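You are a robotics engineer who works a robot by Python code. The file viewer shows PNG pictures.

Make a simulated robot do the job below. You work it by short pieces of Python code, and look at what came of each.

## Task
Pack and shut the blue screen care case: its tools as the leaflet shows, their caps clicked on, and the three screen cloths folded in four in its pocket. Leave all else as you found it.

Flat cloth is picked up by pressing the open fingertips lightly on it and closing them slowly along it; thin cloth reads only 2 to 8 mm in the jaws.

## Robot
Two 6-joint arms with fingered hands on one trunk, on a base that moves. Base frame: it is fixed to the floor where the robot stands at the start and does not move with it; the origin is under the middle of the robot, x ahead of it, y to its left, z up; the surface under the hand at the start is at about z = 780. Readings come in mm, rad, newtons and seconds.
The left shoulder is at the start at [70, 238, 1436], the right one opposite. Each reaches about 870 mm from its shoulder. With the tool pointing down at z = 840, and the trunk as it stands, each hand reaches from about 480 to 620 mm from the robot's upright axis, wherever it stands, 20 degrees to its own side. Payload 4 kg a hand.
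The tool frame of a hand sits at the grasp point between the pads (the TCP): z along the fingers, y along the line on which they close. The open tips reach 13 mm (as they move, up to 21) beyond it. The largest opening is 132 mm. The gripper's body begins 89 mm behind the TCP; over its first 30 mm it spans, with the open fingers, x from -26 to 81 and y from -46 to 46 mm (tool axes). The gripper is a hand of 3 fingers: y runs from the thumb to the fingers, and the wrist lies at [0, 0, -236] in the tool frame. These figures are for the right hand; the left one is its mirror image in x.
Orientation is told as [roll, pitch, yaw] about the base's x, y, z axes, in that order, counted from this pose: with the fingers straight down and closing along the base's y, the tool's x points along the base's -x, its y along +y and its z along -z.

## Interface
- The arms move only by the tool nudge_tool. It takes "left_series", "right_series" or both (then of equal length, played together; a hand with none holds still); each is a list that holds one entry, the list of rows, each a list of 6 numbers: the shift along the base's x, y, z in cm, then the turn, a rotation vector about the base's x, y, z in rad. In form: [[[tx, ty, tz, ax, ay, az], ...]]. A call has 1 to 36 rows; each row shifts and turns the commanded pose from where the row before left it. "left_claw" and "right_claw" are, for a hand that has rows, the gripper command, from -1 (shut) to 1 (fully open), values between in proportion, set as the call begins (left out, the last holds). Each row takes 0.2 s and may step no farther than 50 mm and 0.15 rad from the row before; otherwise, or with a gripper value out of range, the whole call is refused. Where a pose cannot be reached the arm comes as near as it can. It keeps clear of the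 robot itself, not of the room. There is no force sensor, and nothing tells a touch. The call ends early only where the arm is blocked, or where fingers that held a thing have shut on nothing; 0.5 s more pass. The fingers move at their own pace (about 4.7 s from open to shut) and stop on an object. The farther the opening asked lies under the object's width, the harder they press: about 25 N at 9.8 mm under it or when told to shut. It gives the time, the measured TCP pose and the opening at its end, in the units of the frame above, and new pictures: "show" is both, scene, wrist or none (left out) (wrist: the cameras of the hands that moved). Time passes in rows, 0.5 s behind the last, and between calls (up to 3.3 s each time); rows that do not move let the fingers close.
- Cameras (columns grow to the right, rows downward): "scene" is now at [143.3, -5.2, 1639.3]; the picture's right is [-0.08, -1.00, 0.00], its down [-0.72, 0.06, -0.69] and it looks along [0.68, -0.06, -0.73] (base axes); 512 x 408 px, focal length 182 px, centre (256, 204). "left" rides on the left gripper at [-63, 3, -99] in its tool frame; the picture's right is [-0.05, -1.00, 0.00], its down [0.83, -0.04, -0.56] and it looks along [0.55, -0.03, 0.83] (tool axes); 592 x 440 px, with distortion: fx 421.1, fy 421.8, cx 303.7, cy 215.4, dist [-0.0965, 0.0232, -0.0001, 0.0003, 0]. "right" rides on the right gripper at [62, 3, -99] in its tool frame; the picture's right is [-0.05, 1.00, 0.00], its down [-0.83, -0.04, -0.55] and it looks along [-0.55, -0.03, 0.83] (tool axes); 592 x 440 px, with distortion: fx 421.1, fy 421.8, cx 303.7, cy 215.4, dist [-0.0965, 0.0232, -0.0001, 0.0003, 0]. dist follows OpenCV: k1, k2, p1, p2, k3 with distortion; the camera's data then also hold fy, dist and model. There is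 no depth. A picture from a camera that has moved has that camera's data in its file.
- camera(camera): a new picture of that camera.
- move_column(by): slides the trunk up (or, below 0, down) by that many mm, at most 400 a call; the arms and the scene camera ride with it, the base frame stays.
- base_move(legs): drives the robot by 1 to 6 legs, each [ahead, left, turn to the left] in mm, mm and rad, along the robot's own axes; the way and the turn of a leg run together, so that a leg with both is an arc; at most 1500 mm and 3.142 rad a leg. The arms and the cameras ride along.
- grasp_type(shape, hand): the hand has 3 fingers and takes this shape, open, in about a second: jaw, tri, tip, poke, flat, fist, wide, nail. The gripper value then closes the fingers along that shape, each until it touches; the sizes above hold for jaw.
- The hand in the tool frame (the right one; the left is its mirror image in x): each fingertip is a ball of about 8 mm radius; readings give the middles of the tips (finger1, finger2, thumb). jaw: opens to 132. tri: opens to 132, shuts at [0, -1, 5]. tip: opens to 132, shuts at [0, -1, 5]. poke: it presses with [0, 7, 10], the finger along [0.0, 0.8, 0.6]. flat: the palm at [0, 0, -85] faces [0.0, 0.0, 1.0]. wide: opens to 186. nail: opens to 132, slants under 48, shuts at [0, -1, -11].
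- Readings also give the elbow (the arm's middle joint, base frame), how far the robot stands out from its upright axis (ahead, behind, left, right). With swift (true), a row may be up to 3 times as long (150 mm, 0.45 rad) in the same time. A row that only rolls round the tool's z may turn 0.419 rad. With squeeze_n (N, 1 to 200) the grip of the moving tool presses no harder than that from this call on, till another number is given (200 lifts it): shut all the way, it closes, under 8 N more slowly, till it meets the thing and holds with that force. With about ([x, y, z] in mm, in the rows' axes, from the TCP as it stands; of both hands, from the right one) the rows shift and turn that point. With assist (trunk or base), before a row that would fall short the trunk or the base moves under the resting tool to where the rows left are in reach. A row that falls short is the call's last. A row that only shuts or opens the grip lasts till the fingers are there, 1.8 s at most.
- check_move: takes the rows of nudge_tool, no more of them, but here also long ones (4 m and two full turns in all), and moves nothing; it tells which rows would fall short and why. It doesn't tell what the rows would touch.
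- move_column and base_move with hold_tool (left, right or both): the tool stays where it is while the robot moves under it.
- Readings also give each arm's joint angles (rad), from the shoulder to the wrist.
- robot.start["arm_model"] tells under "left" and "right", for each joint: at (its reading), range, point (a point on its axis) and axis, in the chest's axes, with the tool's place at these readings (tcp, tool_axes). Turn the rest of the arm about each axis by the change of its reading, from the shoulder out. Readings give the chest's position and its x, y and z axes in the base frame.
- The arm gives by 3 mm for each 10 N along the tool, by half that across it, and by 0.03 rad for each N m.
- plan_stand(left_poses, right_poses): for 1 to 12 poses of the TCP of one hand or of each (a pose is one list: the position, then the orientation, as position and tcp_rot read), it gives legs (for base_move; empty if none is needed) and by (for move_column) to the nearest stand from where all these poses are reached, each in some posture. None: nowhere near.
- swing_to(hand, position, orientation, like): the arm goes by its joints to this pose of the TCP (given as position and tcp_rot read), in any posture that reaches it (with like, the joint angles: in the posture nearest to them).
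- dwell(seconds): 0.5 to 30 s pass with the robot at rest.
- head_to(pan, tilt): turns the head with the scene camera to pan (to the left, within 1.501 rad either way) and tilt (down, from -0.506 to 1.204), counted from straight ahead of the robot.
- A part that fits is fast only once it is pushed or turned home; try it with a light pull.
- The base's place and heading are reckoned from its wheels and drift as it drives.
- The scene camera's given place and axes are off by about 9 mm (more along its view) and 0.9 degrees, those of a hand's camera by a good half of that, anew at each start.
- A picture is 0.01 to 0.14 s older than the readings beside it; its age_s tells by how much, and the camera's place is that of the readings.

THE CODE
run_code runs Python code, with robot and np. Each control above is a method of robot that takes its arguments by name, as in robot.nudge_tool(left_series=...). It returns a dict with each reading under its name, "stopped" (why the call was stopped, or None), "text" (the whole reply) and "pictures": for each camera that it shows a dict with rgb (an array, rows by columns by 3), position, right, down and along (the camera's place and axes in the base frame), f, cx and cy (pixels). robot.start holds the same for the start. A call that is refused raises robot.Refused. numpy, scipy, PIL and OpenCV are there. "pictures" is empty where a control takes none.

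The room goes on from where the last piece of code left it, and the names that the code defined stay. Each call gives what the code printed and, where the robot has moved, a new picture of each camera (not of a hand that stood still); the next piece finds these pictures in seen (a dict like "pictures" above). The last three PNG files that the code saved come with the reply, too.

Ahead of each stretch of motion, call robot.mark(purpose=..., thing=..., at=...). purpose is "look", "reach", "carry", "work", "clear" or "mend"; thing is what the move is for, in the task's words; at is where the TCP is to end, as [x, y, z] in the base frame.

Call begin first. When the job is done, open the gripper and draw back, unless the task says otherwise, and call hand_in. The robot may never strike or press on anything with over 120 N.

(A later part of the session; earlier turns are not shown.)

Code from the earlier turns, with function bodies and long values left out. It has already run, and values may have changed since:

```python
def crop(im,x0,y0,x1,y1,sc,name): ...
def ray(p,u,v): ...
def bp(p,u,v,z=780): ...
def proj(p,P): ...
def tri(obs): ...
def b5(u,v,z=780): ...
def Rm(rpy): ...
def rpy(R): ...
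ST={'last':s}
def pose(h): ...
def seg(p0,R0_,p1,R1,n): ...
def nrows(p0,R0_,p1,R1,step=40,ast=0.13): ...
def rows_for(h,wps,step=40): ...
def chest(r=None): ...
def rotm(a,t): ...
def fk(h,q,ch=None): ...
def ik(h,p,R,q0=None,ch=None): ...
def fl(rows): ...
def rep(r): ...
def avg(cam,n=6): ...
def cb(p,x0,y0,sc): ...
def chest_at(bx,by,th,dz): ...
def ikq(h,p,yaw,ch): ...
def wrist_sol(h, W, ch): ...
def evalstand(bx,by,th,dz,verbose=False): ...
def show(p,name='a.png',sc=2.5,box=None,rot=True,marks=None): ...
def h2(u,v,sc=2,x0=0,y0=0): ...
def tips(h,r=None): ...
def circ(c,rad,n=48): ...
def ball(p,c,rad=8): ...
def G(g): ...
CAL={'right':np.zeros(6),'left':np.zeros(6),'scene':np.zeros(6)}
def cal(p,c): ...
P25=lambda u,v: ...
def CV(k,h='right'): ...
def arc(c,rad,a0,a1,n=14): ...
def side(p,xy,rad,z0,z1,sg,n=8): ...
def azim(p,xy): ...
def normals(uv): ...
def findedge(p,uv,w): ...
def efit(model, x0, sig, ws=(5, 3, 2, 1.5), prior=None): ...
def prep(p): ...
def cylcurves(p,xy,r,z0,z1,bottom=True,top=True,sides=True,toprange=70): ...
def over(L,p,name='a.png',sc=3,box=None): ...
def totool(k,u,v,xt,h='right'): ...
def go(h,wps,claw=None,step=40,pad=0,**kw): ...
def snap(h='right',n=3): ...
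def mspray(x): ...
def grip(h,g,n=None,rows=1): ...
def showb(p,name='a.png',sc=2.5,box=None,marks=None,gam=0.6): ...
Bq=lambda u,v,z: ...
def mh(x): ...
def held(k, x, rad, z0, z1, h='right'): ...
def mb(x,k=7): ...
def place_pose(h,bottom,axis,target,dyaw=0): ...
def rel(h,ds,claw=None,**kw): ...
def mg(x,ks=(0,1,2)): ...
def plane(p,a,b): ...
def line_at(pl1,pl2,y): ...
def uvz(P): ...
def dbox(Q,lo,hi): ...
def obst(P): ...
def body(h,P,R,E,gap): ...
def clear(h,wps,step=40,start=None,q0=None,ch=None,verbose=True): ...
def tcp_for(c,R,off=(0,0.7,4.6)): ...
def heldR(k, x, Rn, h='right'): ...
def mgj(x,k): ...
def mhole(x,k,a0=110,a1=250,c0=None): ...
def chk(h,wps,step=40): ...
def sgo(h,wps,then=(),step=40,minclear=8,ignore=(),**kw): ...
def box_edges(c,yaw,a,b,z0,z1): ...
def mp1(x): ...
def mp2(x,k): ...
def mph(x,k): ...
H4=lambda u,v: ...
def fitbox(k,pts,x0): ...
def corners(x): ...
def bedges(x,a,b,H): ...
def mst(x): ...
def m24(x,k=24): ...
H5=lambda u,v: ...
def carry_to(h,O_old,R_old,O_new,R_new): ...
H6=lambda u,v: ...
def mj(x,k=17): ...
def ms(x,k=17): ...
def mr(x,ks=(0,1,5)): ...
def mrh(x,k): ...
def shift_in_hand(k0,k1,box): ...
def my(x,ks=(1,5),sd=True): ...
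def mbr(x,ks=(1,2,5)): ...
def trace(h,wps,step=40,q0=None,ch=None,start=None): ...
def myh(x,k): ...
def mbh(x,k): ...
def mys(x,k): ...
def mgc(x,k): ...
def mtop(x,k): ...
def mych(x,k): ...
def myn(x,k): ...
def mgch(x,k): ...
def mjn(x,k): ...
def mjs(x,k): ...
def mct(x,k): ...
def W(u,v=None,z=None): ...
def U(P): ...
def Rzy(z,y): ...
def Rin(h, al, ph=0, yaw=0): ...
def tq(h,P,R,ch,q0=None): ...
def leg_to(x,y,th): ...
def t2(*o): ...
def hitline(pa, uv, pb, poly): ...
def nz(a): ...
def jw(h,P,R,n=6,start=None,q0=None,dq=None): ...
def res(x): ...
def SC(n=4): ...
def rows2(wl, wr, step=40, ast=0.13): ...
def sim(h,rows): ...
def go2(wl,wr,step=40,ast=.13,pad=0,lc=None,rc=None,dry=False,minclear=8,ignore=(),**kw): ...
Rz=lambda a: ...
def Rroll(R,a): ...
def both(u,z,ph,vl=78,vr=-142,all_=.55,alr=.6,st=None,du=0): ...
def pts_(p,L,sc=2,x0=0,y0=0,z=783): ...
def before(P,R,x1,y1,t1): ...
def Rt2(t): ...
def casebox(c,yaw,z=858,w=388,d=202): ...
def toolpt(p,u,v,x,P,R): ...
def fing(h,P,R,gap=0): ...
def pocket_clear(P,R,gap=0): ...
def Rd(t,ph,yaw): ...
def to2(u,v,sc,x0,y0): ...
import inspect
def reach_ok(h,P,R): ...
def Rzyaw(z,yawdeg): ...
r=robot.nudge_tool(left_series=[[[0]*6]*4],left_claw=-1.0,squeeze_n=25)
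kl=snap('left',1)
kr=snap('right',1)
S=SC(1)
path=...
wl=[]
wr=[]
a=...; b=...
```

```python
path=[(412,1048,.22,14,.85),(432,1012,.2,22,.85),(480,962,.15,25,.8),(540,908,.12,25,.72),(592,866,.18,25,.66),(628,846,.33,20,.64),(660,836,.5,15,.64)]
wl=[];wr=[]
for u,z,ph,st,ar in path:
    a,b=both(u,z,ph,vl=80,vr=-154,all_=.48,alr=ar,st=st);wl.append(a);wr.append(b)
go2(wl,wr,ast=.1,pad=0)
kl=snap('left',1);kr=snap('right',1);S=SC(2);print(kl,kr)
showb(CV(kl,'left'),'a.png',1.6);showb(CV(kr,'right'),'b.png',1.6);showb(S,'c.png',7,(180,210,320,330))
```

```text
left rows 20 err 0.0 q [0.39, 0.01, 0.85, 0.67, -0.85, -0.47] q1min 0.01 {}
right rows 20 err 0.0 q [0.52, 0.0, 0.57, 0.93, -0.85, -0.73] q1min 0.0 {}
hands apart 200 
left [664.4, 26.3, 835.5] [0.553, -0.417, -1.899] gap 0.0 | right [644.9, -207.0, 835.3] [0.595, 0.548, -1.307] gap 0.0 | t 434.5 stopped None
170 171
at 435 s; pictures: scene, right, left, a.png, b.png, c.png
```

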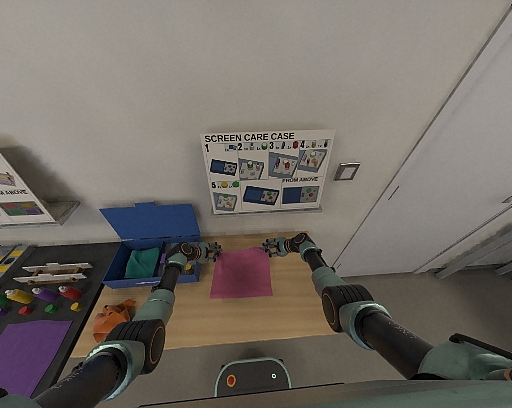

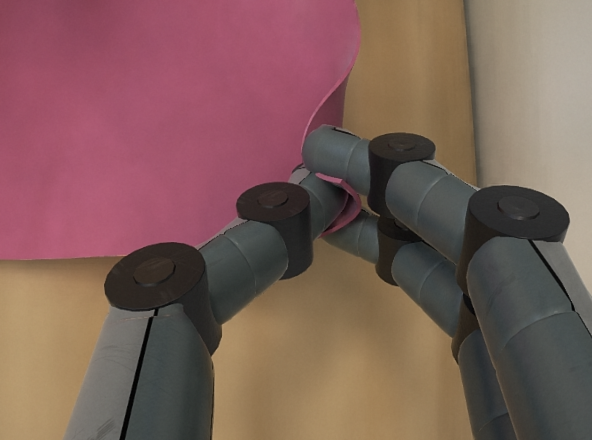

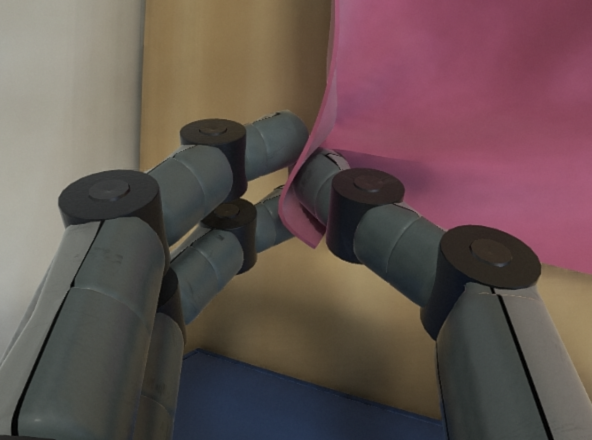

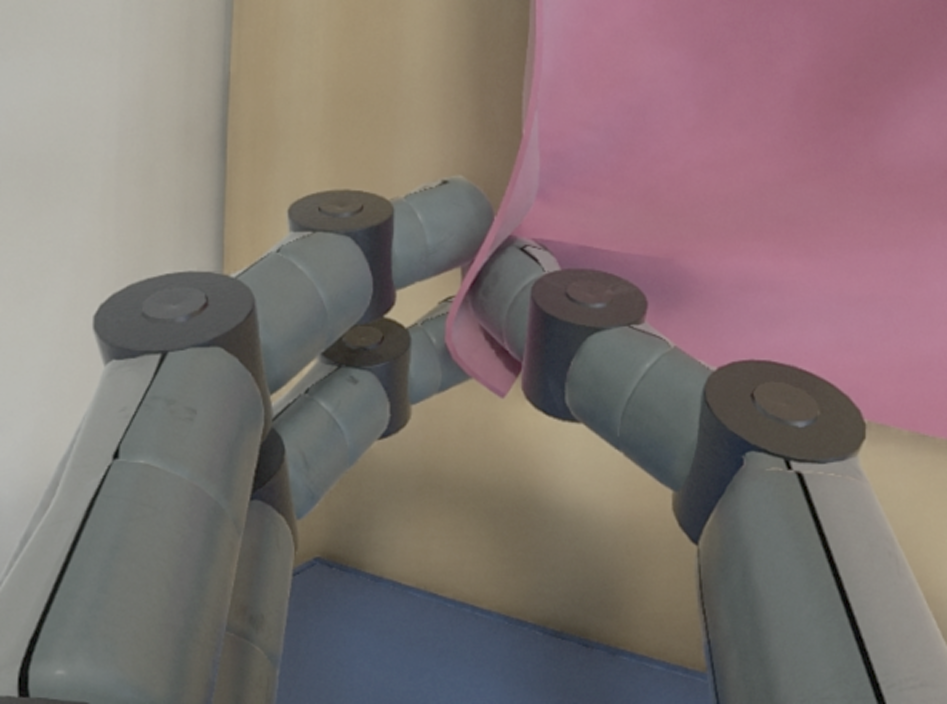

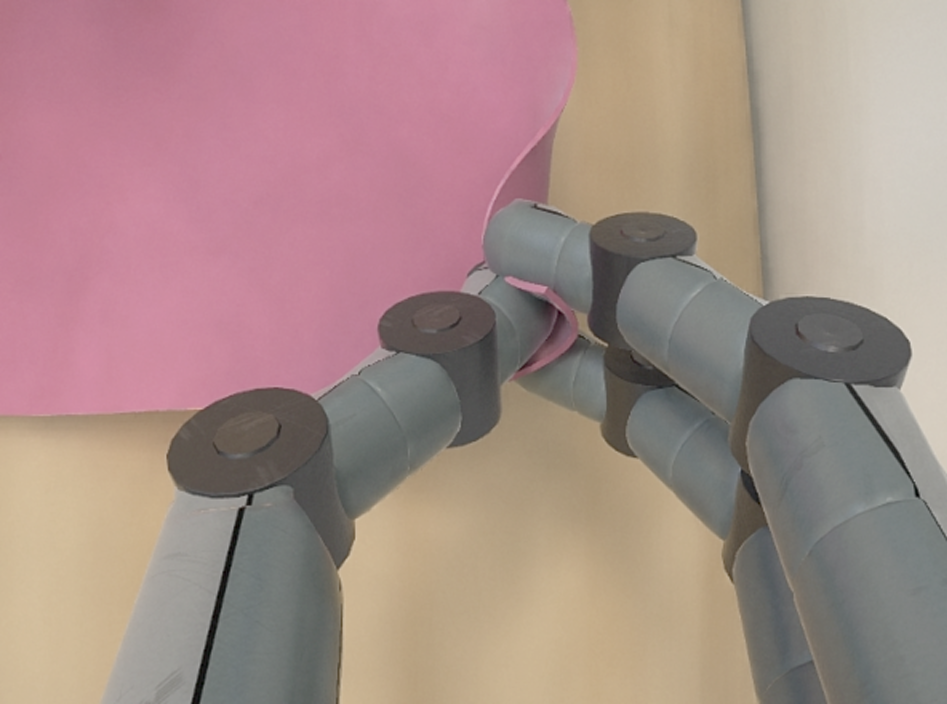

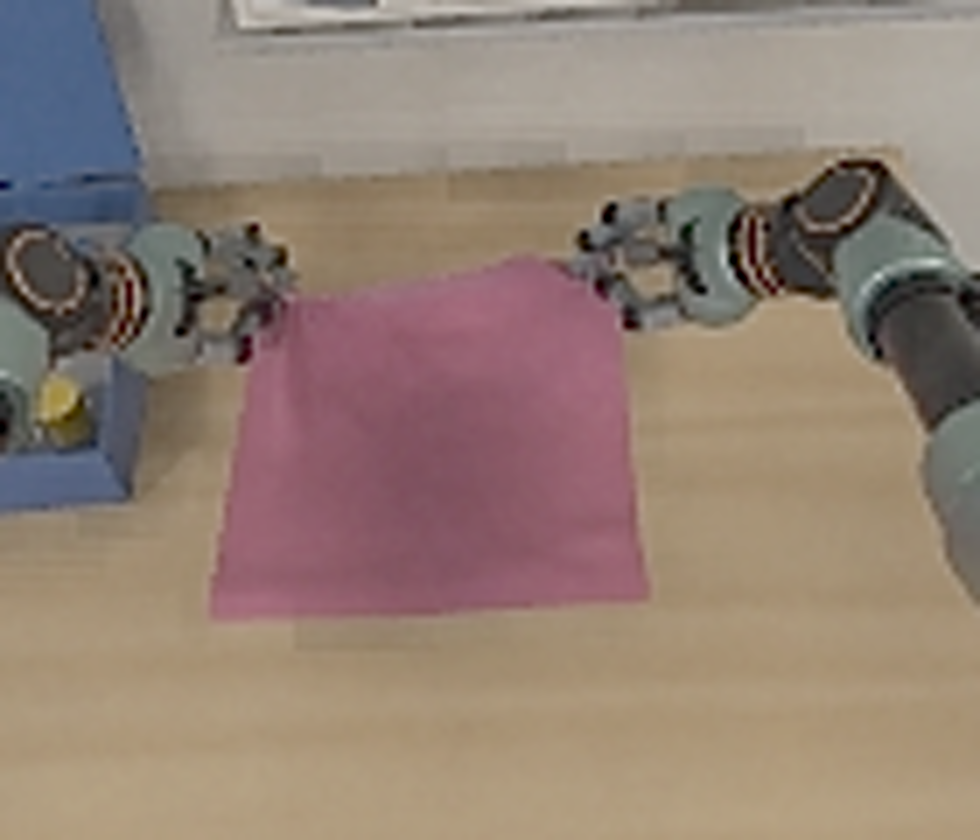

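```python
pts_(S,dict(NL=(208,620),NR=(651,599),mid=(430,614),L=(243,400),R=(630,400)),7,180,210,781)
pl=CV(170,'left');pr=CV(171,'right')
pts_(pl,dict(e1=(945,436),e2=(865,425)),1.6,0,0,781);pts_(pr,dict(e1=(2,415),e2=(190,410)),1.6,0,0,781)
for h in('left','right'):print(h,U(pose(h)[0]).round(1),[U(t).round() for t in tips(h)])
```

```text
NL [469. 115.]; NR [ 456. -163.]; mid [460. -23.]; L [612. 103.]; R [ 587. -169.]; 
e1 [579. 104.]; e2 [595. 103.]; 
e1 [ 571. -168.]; e2 [ 607. -169.]; 
left [660.1  80.  835.5] [array([668.,  66., 838.]), array([669.,  88., 829.]), array([658.,  77., 829.])]
right [ 659.5 -154.1  835.3] [array([ 660., -142.,  838.]), array([ 669., -160.,  829.]), array([ 660., -152.,  831.])]
at 435 s; pictures: none, as the robot has not moved
```

```python
robot.mark(purpose='work',thing='pink screen cloth: first fold',at=W(495,94,807).tolist())
path=[(625,872,.4,22,83,-152,2),(550,888,.35,25,89,-146,7),(515,850,.55,20,93,-143,11),(483,807,.8,14,94,-142,12)]
wl=[];wr=[]
for u,z,ph,st,vl,vr,du in path:
    a,b=both(u,z,ph,vl=vl,vr=vr,all_=.5,alr=.66,st=st,du=du);wl.append(a);wr.append(b)
go2(wl,wr,ast=.1,pad=0,minclear=2)
kl=snap('left',1);kr=snap('right',1);S=SC(2);print(kl,kr)
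showb(CV(kl,'left'),'a.png',2);showb(CV(kr,'right'),'b.png',2);showb(S,'c.png',7,(180,210,320,330))
```

```text
left rows 14 err 0.0 q [-0.24, 0.05, 1.35, 1.12, -0.58, -0.98] q1min 0.02 {'table': (7, 13, 8)}
right rows 14 err 0.0 q [-0.19, -0.01, 1.26, 1.23, -0.71, -1.15] q1min -0.01 {'table': (4, 13, 8)}
hands apart 202 
left [500.7, 54.3, 806.9] [0.862, -0.346, -2.021] gap 0.0 | right [469.3, -180.9, 806.6] [0.916, 0.442, -1.148] gap 0.0 | t 437.9 stopped None
172 173
at 438 s; pictures: scene, right, left, a.png, b.png, c.png
```

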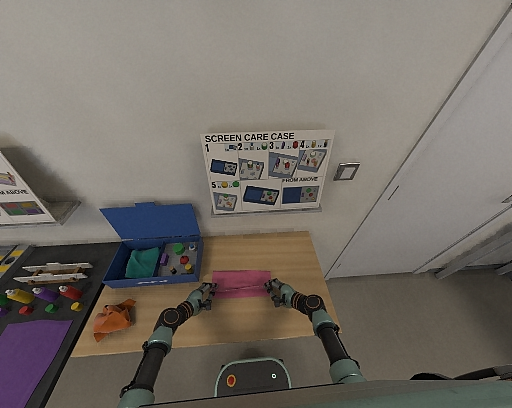

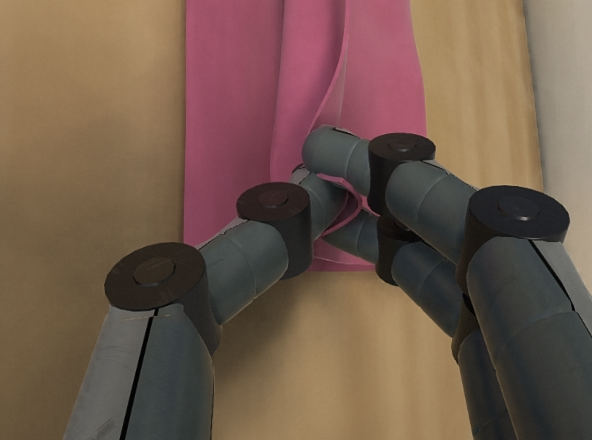

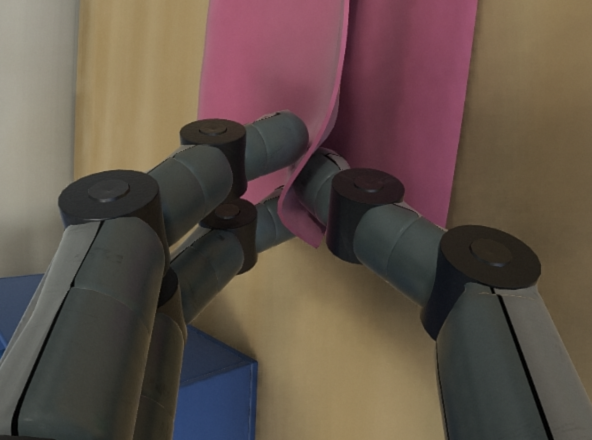

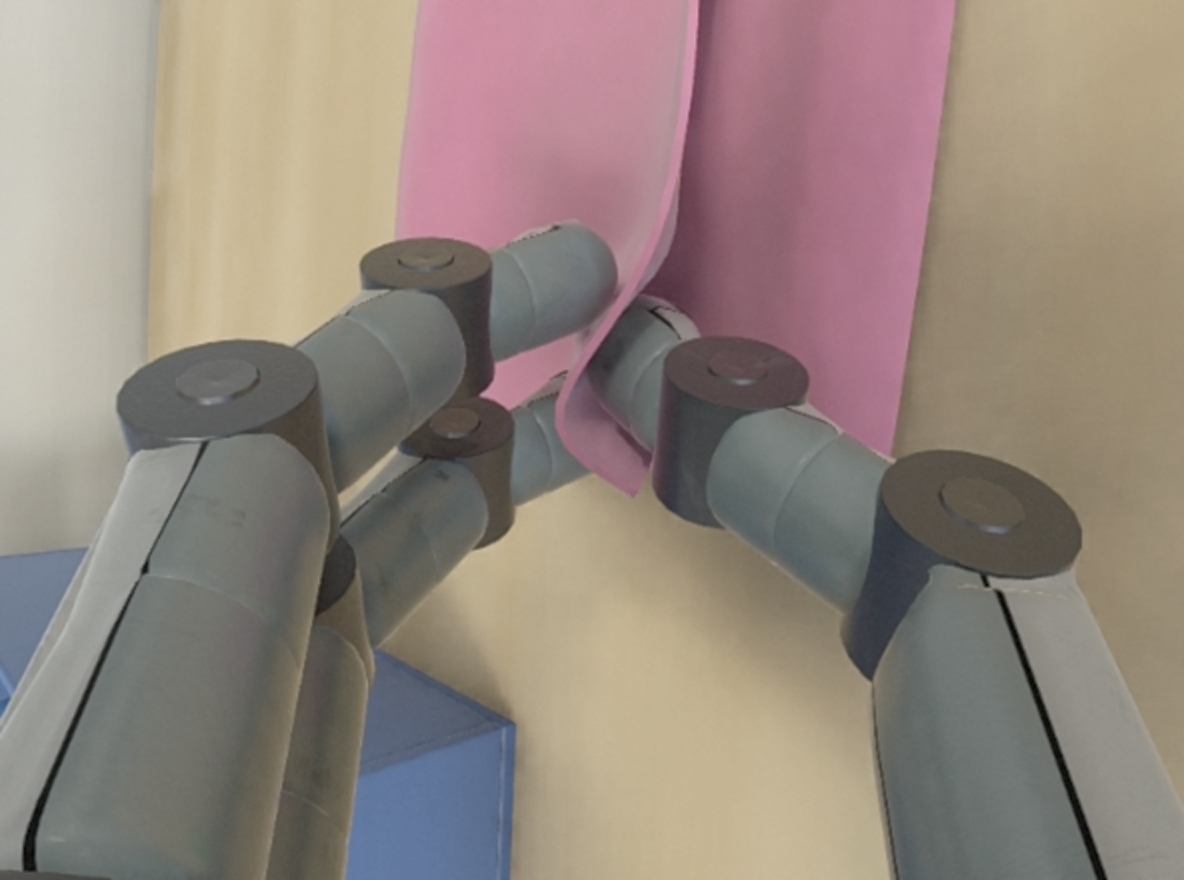

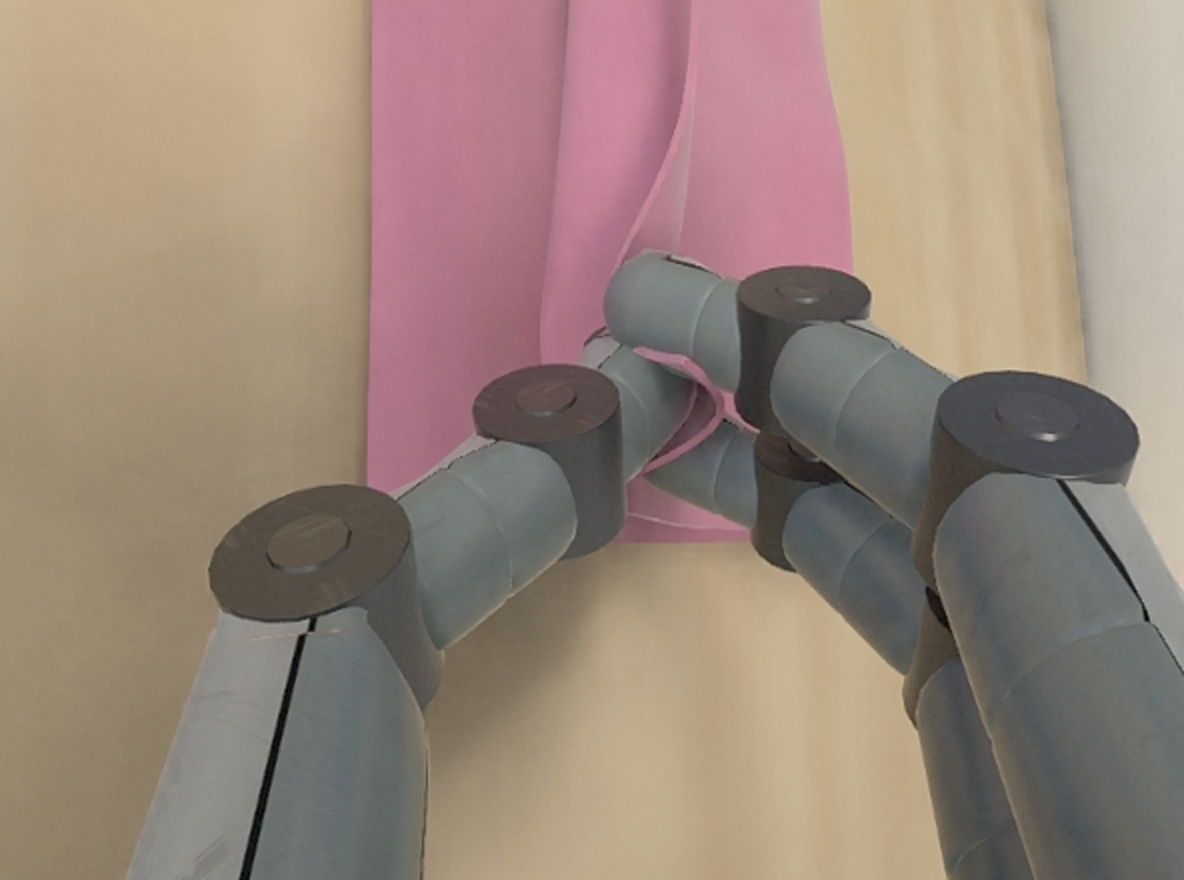

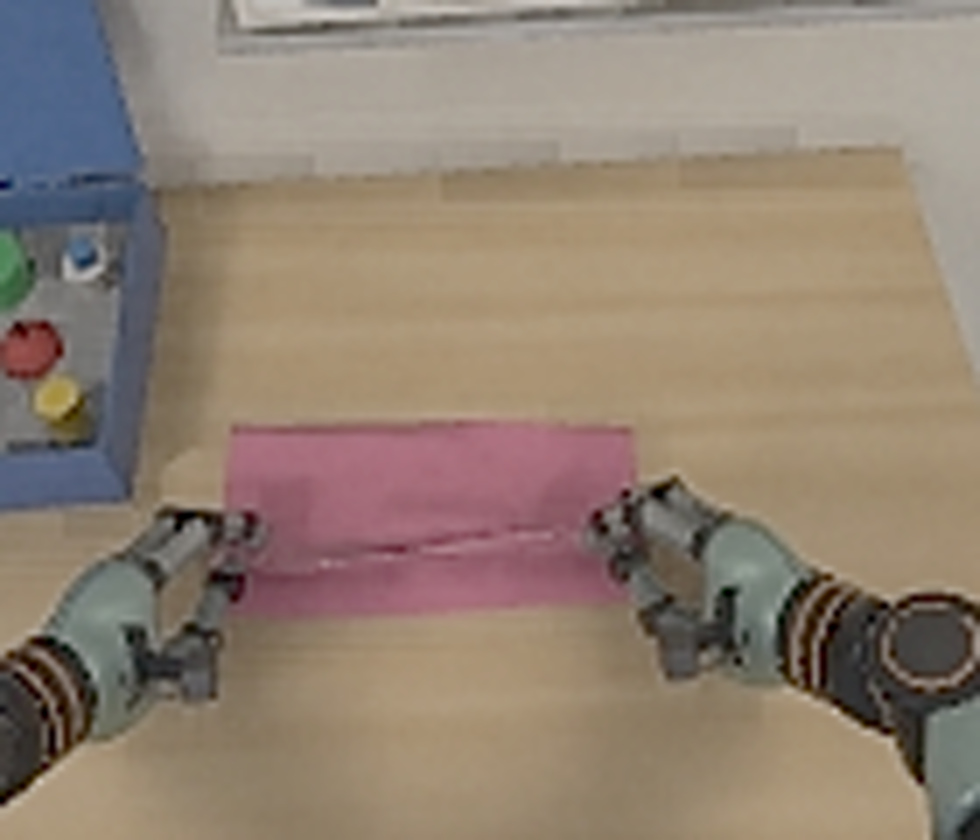

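```python
pts_(S,dict(FL=(232,427),FM=(470,420),FR=(634,428)),7,180,210,790)
pts_(S,dict(HL=(260,618),HM=(430,612),HR=(600,603)),7,180,210,781)
pl=CV(172,'left');pr=CV(173,'right')
pts_(pl,dict(hem1=(893,450),hem2=(955,5)),2,0,0,781);pts_(pl,dict(f1=(397,230),f2=(418,5)),2,0,0,791)
pts_(pr,dict(hem1=(367,480),hem2=(372,5),side=(690,543)),2,0,0,781);pts_(pr,dict(f1=(852,250),f2=(820,5)),2,0,0,791)
```

```text
FL [588. 108.]; FM [578. -55.]; FR [ 562. -167.]; 
HL [466.  83.]; HM [460. -23.]; HR [ 455. -130.]; 
hem1 [463. 103.]; hem2 [458.  42.]; 
f1 [577.  65.]; f2 [572.  17.]; 
hem1 [ 451. -151.]; hem2 [453. -81.]; side [ 518. -165.]; 
f1 [ 570. -102.]; f2 [566. -42.];
at 438 s; pictures: none, as the robot has not moved
```

```python
sp=[to2(a,b,7,180,210) for a,b in [(590,535),(545,533),(500,534),(450,541),(400,550),(350,560),(300,570),(260,565)]]
for uv in [(692,3),(693,70),(680,130),(650,200),(622,255)]: print('R',uv,hitline(pr,uv,S,sp))
for uv in [(693,3),(688,100),(670,200),(640,270)]: print('L',uv,hitline(pl,uv,S,sp))
for z in (790,795): pts_(pr,dict(b1=(568,3),b2=(545,260),b3=(543,350)),2,0,0,z)
showb(S,'c.png',14,(205,262,280,305))
```

```text
R (692, 3) (array([492. , -80.4, 810.4]), np.float64(0.0))
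R (693, 70) (array([491.4, -91.6, 810.1]), np.float64(0.0))
R (680, 130) (array([492.3, -99.6, 806.1]), np.float64(0.0))
R (650, 200) (array([ 494.5, -107.8,  796.9]), np.float64(0.0))
R (622, 255) (array([ 496.9, -114.4,  787.5]), np.float64(0.0))
L (693, 3) (array([487.6,  41.4, 800.2]), np.float64(0.0))
L (688, 100) (array([484.9,  56.3, 803.6]), np.float64(0.0))
L (670, 200) (array([488. ,  69.3, 802.7]), np.float64(0.0))
L (640, 270) (array([488.7,  79.5, 807.4]), np.float64(0.1))
b1 [485. -73.]; b2 [ 477. -119.]; b3 [ 476. -133.]; 
b1 [480. -78.]; b2 [ 473. -121.]; b3 [ 472. -134.];
at 438 s; pictures: c.png
```

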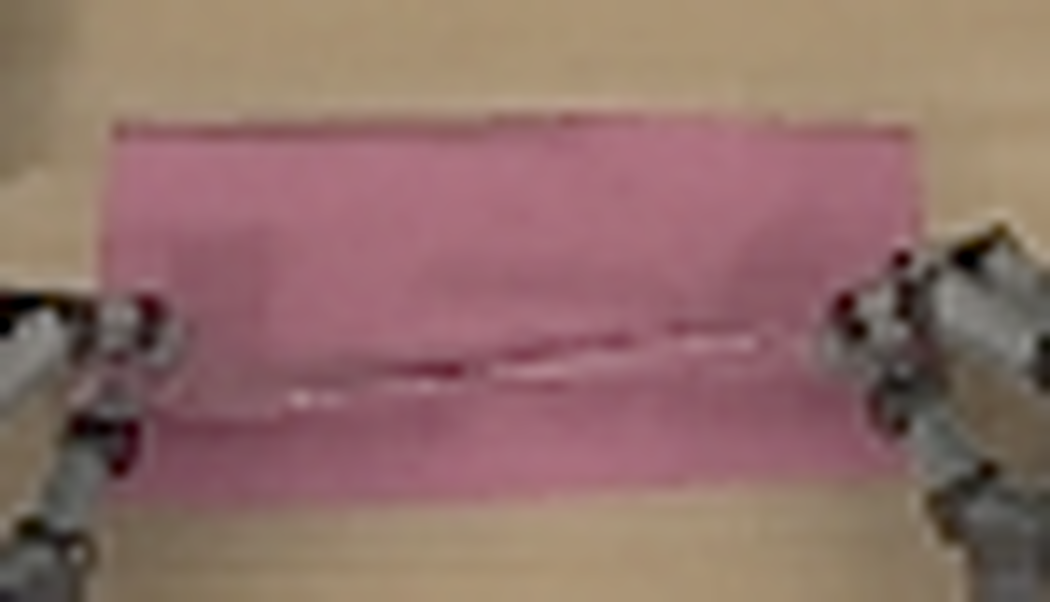

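```python
robot.mark(purpose='clear',thing='pink screen cloth: let go of the first fold',at=W(440,140,860).tolist())
Rl=Rin('left',.5,.8);Rr=Rin('right',.66,.8)
wl=[(W(491,95,808),Rl,1.3),(W(468,112,810),Rl,9),(W(445,135,822),Rl,14),(W(425,140,870),Rin('left',.4,.6),25)]
wr=[(W(480,-143,809),Rr),(W(458,-162,811),Rr),(W(435,-188,823),Rr),(W(420,-215,880),Rin('right',.55,.65))]
go2(wl,wr,ast=.13,lc=G(20),rc=G(20),minclear=1)
S=SC(3);showb(S,'c.png',12,(200,255,290,315))
```

```text
left rows 13 err 0.0 q [-0.49, 0.18, 1.85, 0.68, -0.81, -0.32] q1min 0.06 {'table': (8, 1, 8)}
right rows 13 err 0.0 q [-0.47, 0.18, 1.82, 0.92, -0.83, -0.53] q1min -0.01 {'table': (4, 0, 8)}
hands apart 208 
left [435.3, 105.3, 870.5] [0.639, -0.323, -1.887] gap 20.2 | right [401.3, -248.0, 880.6] [0.731, 0.431, -1.295] gap 20.5 | t 441.5 stopped None
at 442 s; pictures: scene, right, left, c.png
```

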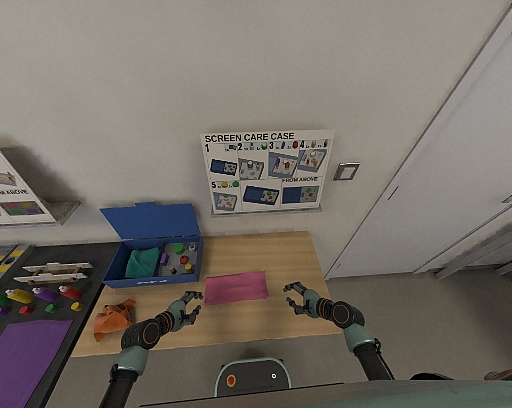

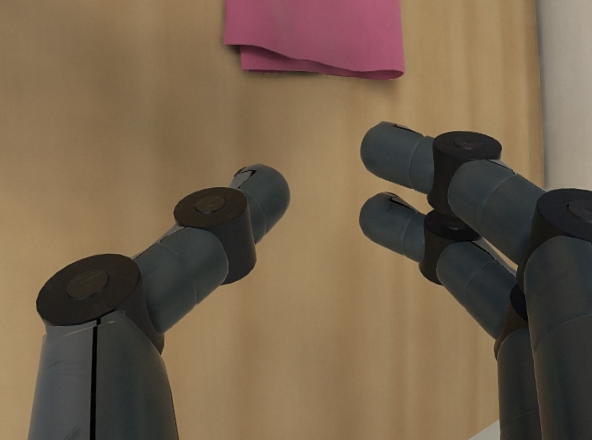

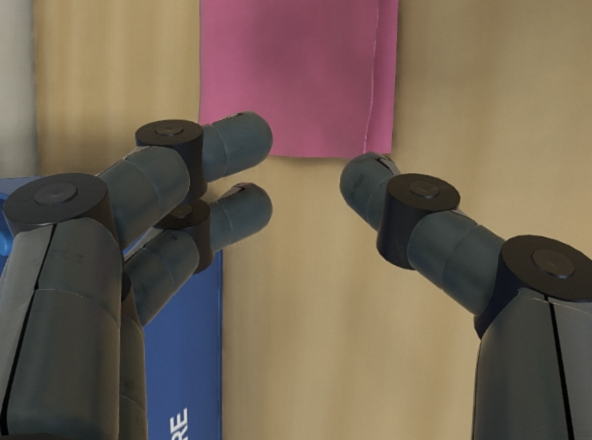

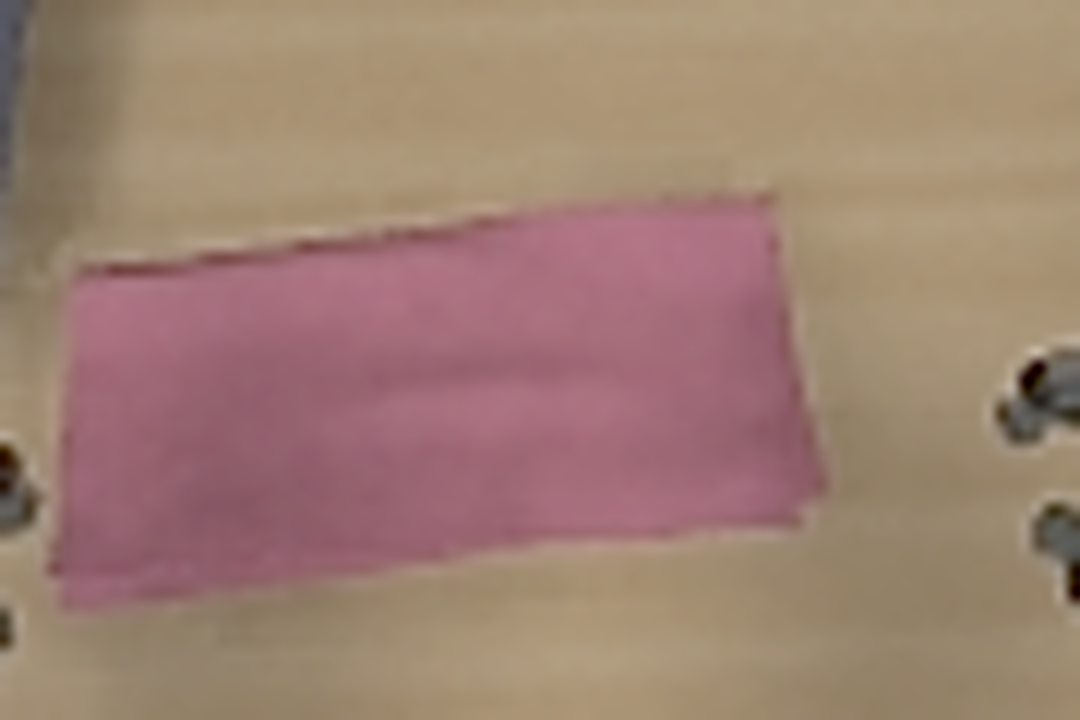

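```python
kl=snap('left',2);kr=snap('right',2);pl=CV(kl,'left');pr=CV(kr,'right');print(kl,kr)
pts_(S,dict(FL=(75,268),FM=(430,228),FR=(776,193)),12,200,255,790)
pts_(S,dict(NLtop=(47,576),NLbot=(62,611),NM=(440,562),NRtop=(803,522),NRbot=(830,491)),12,200,255,783)
showb(pl,'a.png',3,(150,0,450,200));showb(pr,'b.png',4,(190,0,440,110))
```

```text
174 175
FL [560. 138.]; FM [563.  -1.]; FR [ 565. -139.]; 
NLtop [452. 139.]; NLbot [440. 132.]; NM [443.  -2.]; NRtop [ 445. -134.]; NRbot [ 454. -146.];
at 442 s; pictures: a.png, b.png
```

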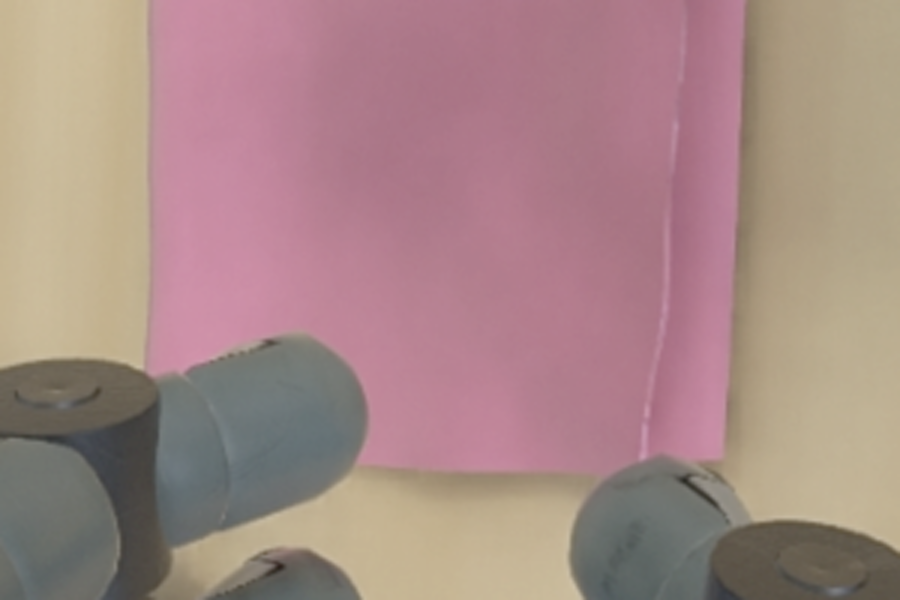

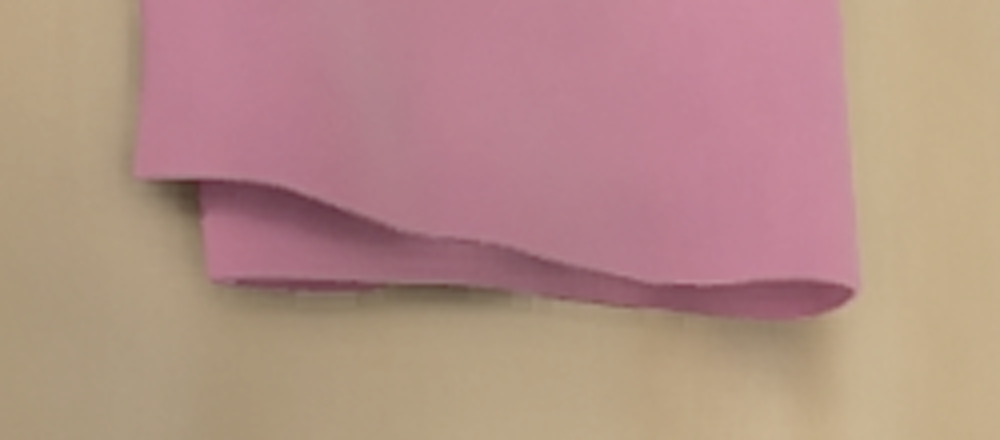

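```python
pr4=cal(avg('right',6),CAL['right']);pl4=cal(avg('left',6),CAL['left'])
showb(pr4,'b.png',10,(215,30,325,95),gam=.55);showb(pl4,'a.png',6,(300,0,420,170),gam=.55)
pts_(pr,dict(top=(135,178),bot=(210,278),t1=(375,287),fold=(858,290)),4,190,0,784)
pts_(pl,dict(top=(642,470),bot=(723,460),side=(400,468)),3,150,0,783)
```

```text
top [ 438. -136.]; bot [ 448. -147.]; t1 [ 473. -145.]; fold [ 572. -131.]; 
top [448. 134.]; bot [434. 132.]; side [496. 137.];
at 442 s; pictures: b.png, a.png
```

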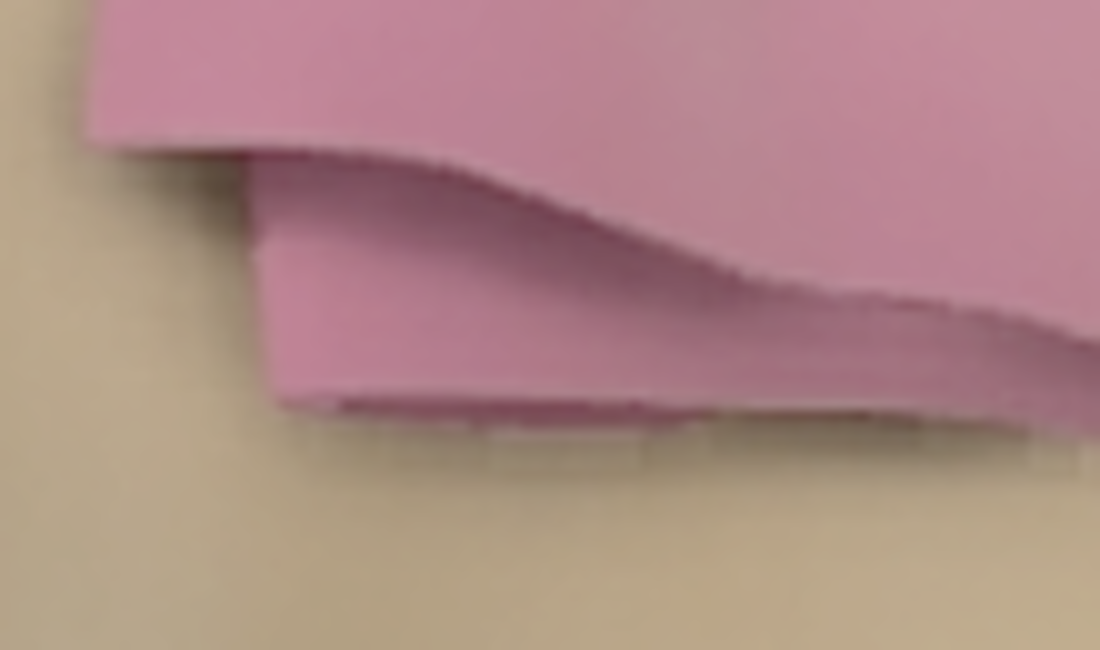

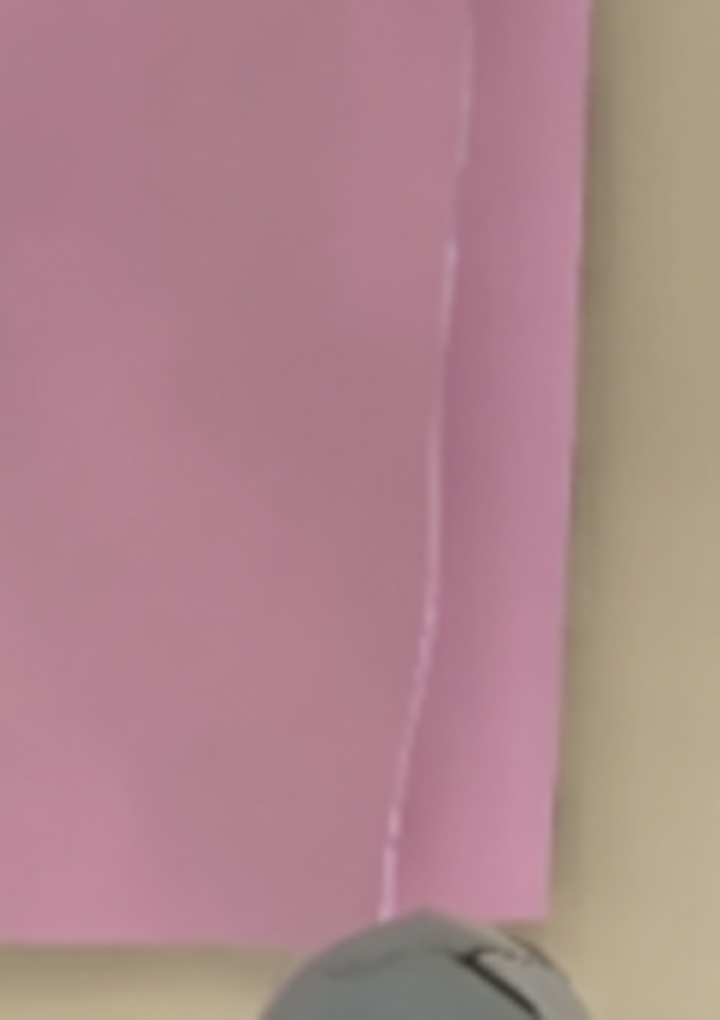

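```python
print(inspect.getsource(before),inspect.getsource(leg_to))
r=ST['last'];print({k:r[k] for k in r if 'base' in k})
Rv=Rzy([0,0,-1],[0,1,0])
x,y=49.8,-50.9
P1,R1=before(W(502,5,865),Rv,x,y,-.38);print(U(P1))
go2([(P1,R1)],[(W(410,-235,960),Rin('right',.5,.55))],dry=True)
```

```text
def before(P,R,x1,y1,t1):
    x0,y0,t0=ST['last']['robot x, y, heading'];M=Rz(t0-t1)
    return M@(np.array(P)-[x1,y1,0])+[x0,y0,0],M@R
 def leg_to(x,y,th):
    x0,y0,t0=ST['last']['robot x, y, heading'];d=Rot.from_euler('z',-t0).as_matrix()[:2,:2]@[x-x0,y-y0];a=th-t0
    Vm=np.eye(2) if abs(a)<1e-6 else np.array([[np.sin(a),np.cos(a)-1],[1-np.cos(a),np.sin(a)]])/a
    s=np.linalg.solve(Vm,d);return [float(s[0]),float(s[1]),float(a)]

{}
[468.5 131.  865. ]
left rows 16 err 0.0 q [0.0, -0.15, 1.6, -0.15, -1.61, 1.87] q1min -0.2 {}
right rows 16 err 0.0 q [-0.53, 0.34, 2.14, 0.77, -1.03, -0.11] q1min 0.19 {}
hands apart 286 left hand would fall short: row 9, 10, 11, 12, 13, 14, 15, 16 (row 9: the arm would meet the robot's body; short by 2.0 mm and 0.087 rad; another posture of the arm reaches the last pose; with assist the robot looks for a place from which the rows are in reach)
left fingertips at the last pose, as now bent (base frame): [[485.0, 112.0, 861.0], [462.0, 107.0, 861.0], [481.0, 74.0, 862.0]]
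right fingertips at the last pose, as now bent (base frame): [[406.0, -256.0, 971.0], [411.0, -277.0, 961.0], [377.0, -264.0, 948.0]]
at 442 s; pictures: scene
```

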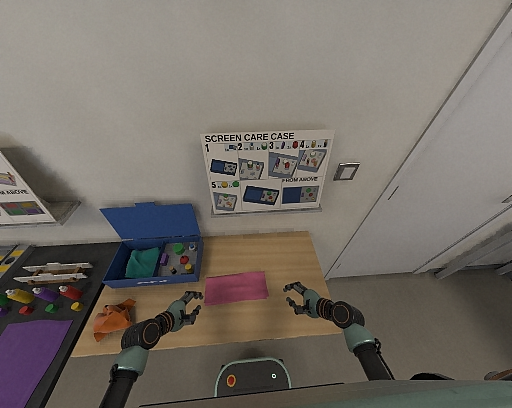

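```python
robot.mark(purpose='reach',thing='middle of the folded pink screen cloth',at=W(502,5,865).tolist())
x,y,t0_=ST['last']['robot x, y, heading']
P1,R1=before(W(502,5,862),Rv,x,y,-.41)
wl=jw('left',P1,R1,4);wr=jw('right',W(410,-235,960),Rin('right',.5,.55),4)
go2(wl,wr,ast=.145,lc=G(46))
r=robot.base_move(legs=[leg_to(x,y,-.41)]);rep(r);print(ST['last']['robot x, y, heading'],U(pose('left')[0]))
kl=snap('left',2);S=SC(2);print(kl);showb(CV(kl,'left'),'a.png',2);showb(S,'c.png',7,(130,220,270,340))
```

```text
left rows 16 err 0.0 q [-0.01, -0.12, 1.61, -0.12, -1.6, 1.9] q1min -0.12 {}
right rows 16 err 0.0 q [-0.53, 0.34, 2.14, 0.77, -1.03, -0.11] q1min 0.19 {}
hands apart 299 
left [472.7, 105.0, 862.0] [0.002, 0.002, 0.239] gap 45.8 | right [390.4, -268.3, 959.4] [0.607, 0.424, -1.375] gap 20.5 | t 445.1 stopped None
left [500.1, -35.5, 861.7] [0.0, 0.0, -0.082] gap 45.8 | right [305.7, -364.0, 959.5] [0.607, 0.424, -1.693] gap 20.5 | t 446.7 stopped None
[47.4, -51.8, -0.414] [501.3   5.1 861.7]
176
at 447 s; pictures: scene, right, left, a.png, c.png
```

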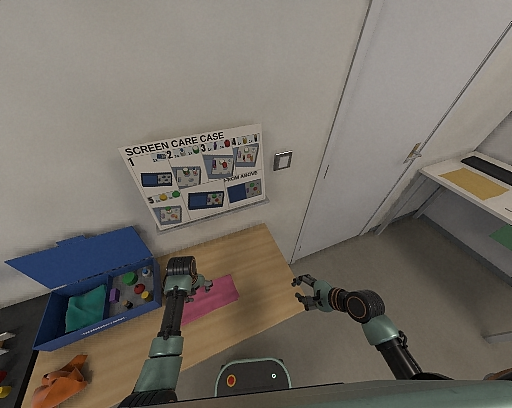

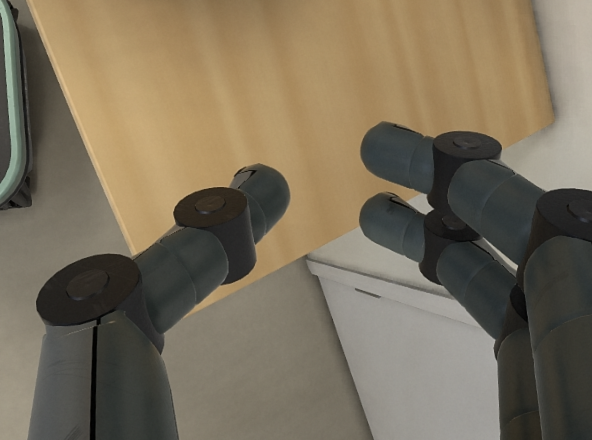

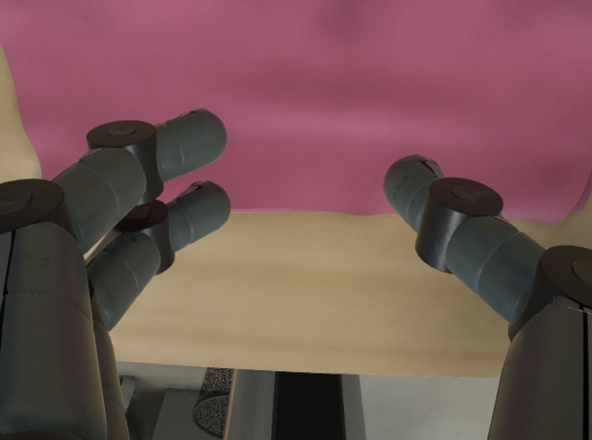

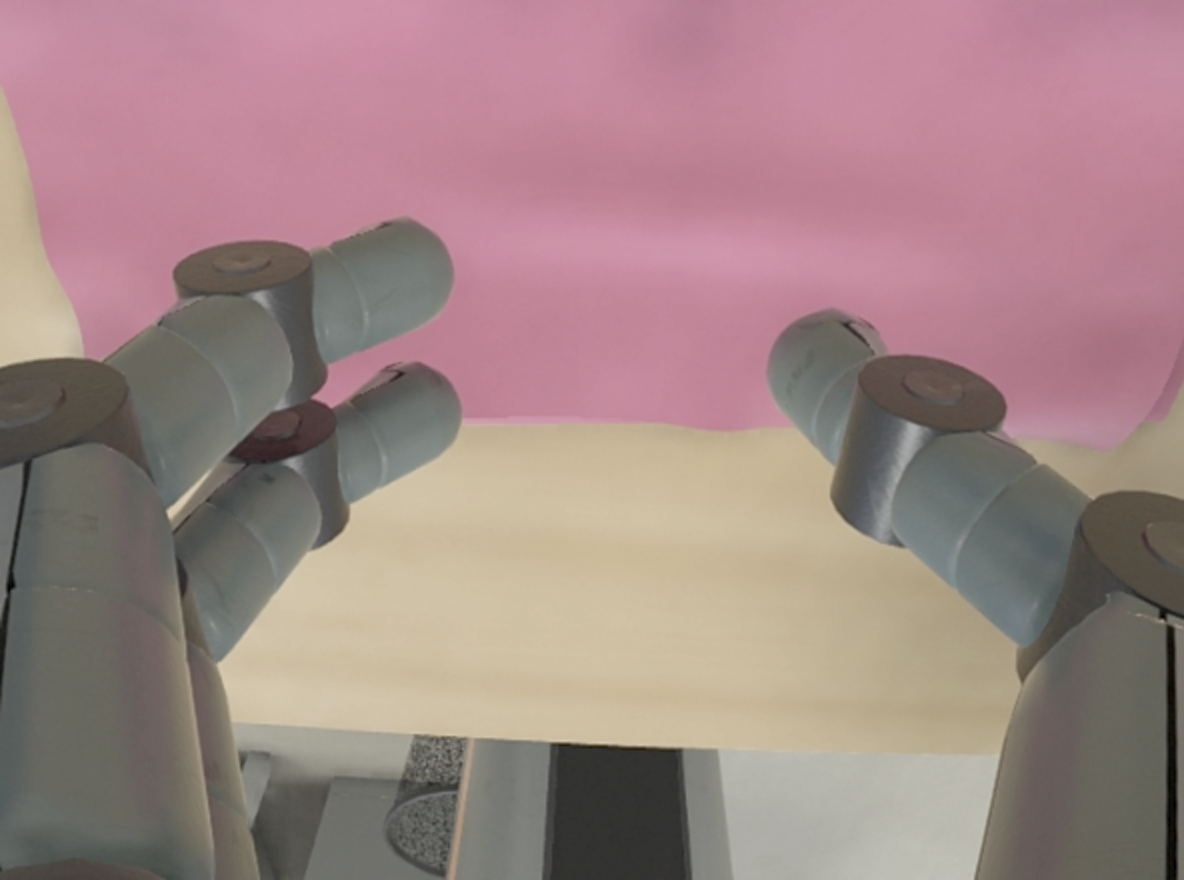

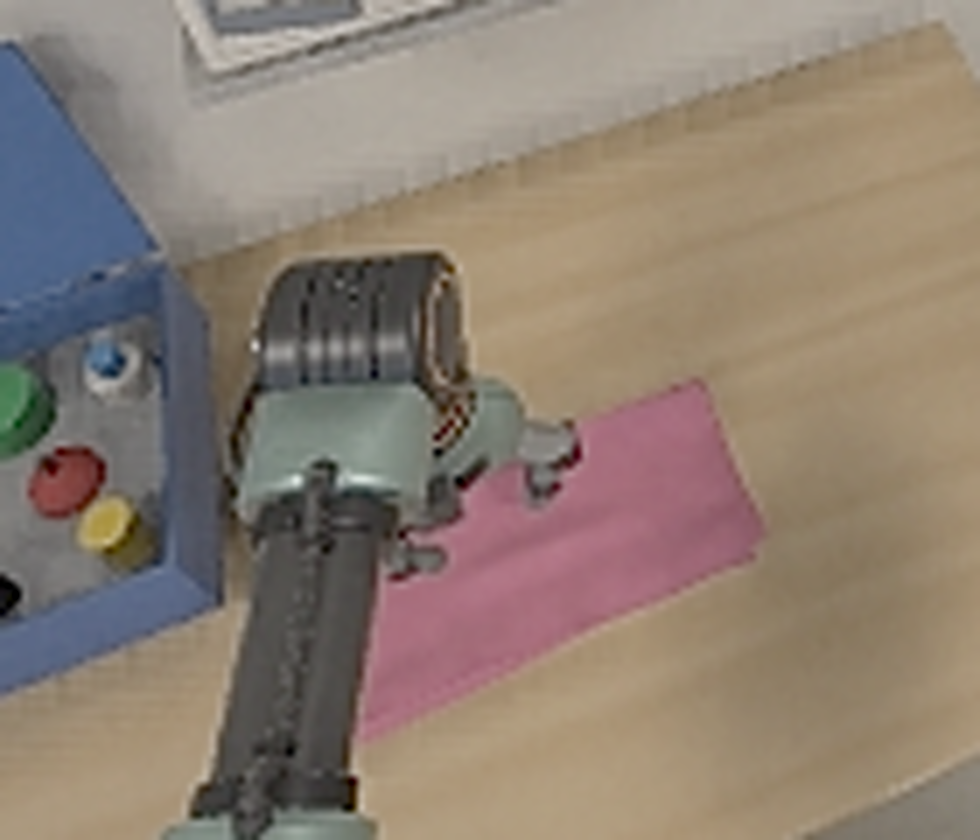

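```python
pl=CV(176,'left')
for z in (783,787):
  pts_(pl,dict(L1=(2,90),L2=(42,240),L3=(80,335),Rtop=(1115,449),Rtop2=(1178,345),Rbot=(1163,420),hem=(640,424)),2,0,0,z)
showb(pl,'a.png',6,(500,120,592,240))
```

```text
L1 [523. 136.]; L2 [489. 138.]; L3 [464. 136.]; Rtop [ 442. -136.]; Rtop2 [ 474. -140.]; Rbot [ 452. -146.]; hem [444.  -5.]; 
L1 [524. 134.]; L2 [491. 135.]; L3 [466. 133.]; Rtop [ 444. -132.]; Rtop2 [ 476. -137.]; Rbot [ 454. -142.]; hem [446.  -5.];
at 447 s; pictures: a.png
```

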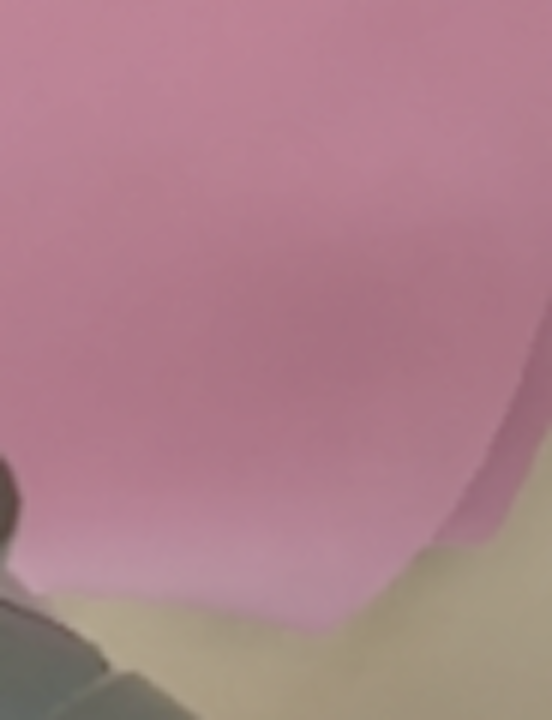

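```python
robot.mark(purpose='work',thing='pink screen cloth: pinch its middle for the second fold',at=W(503,5,794).tolist())
go2([(W(503,5,812),Rv,25),(W(503,5,794),Rv,6)],[None,None],minclear=-3)
r=robot.nudge_tool(left_series=[[[0]*6]*13],left_claw=-1.0,squeeze_n=7);rep(r)
kl=snap('left',2);S=SC(2);print(kl);showb(CV(kl,'left'),'a.png',2);showb(S,'c.png',7,(130,220,270,340))
```

```text
left rows 5 err 0.0 q [0.03, -0.1, 1.35, -0.1, -1.38, 1.92] q1min -0.11 {}
right rows 5 err 0.0 q [-0.52, 0.34, 2.14, 0.77, -1.03, -0.1] q1min 0.34 {}
hands apart 313 
left [501.5, -35.8, 795.5] [0.002, 0.0, -0.082] gap 46.1 | right [305.3, -364.2, 959.5] [0.609, 0.424, -1.691] gap 20.5 | t 448.1 stopped None
left [502.0, -36.4, 796.3] [0.002, -0.002, -0.082] gap 0.0 | right [305.1, -364.2, 959.7] [0.609, 0.424, -1.691] gap 20.5 | t 453.3 stopped None
177
at 453 s; pictures: scene, left, a.png, c.png
```

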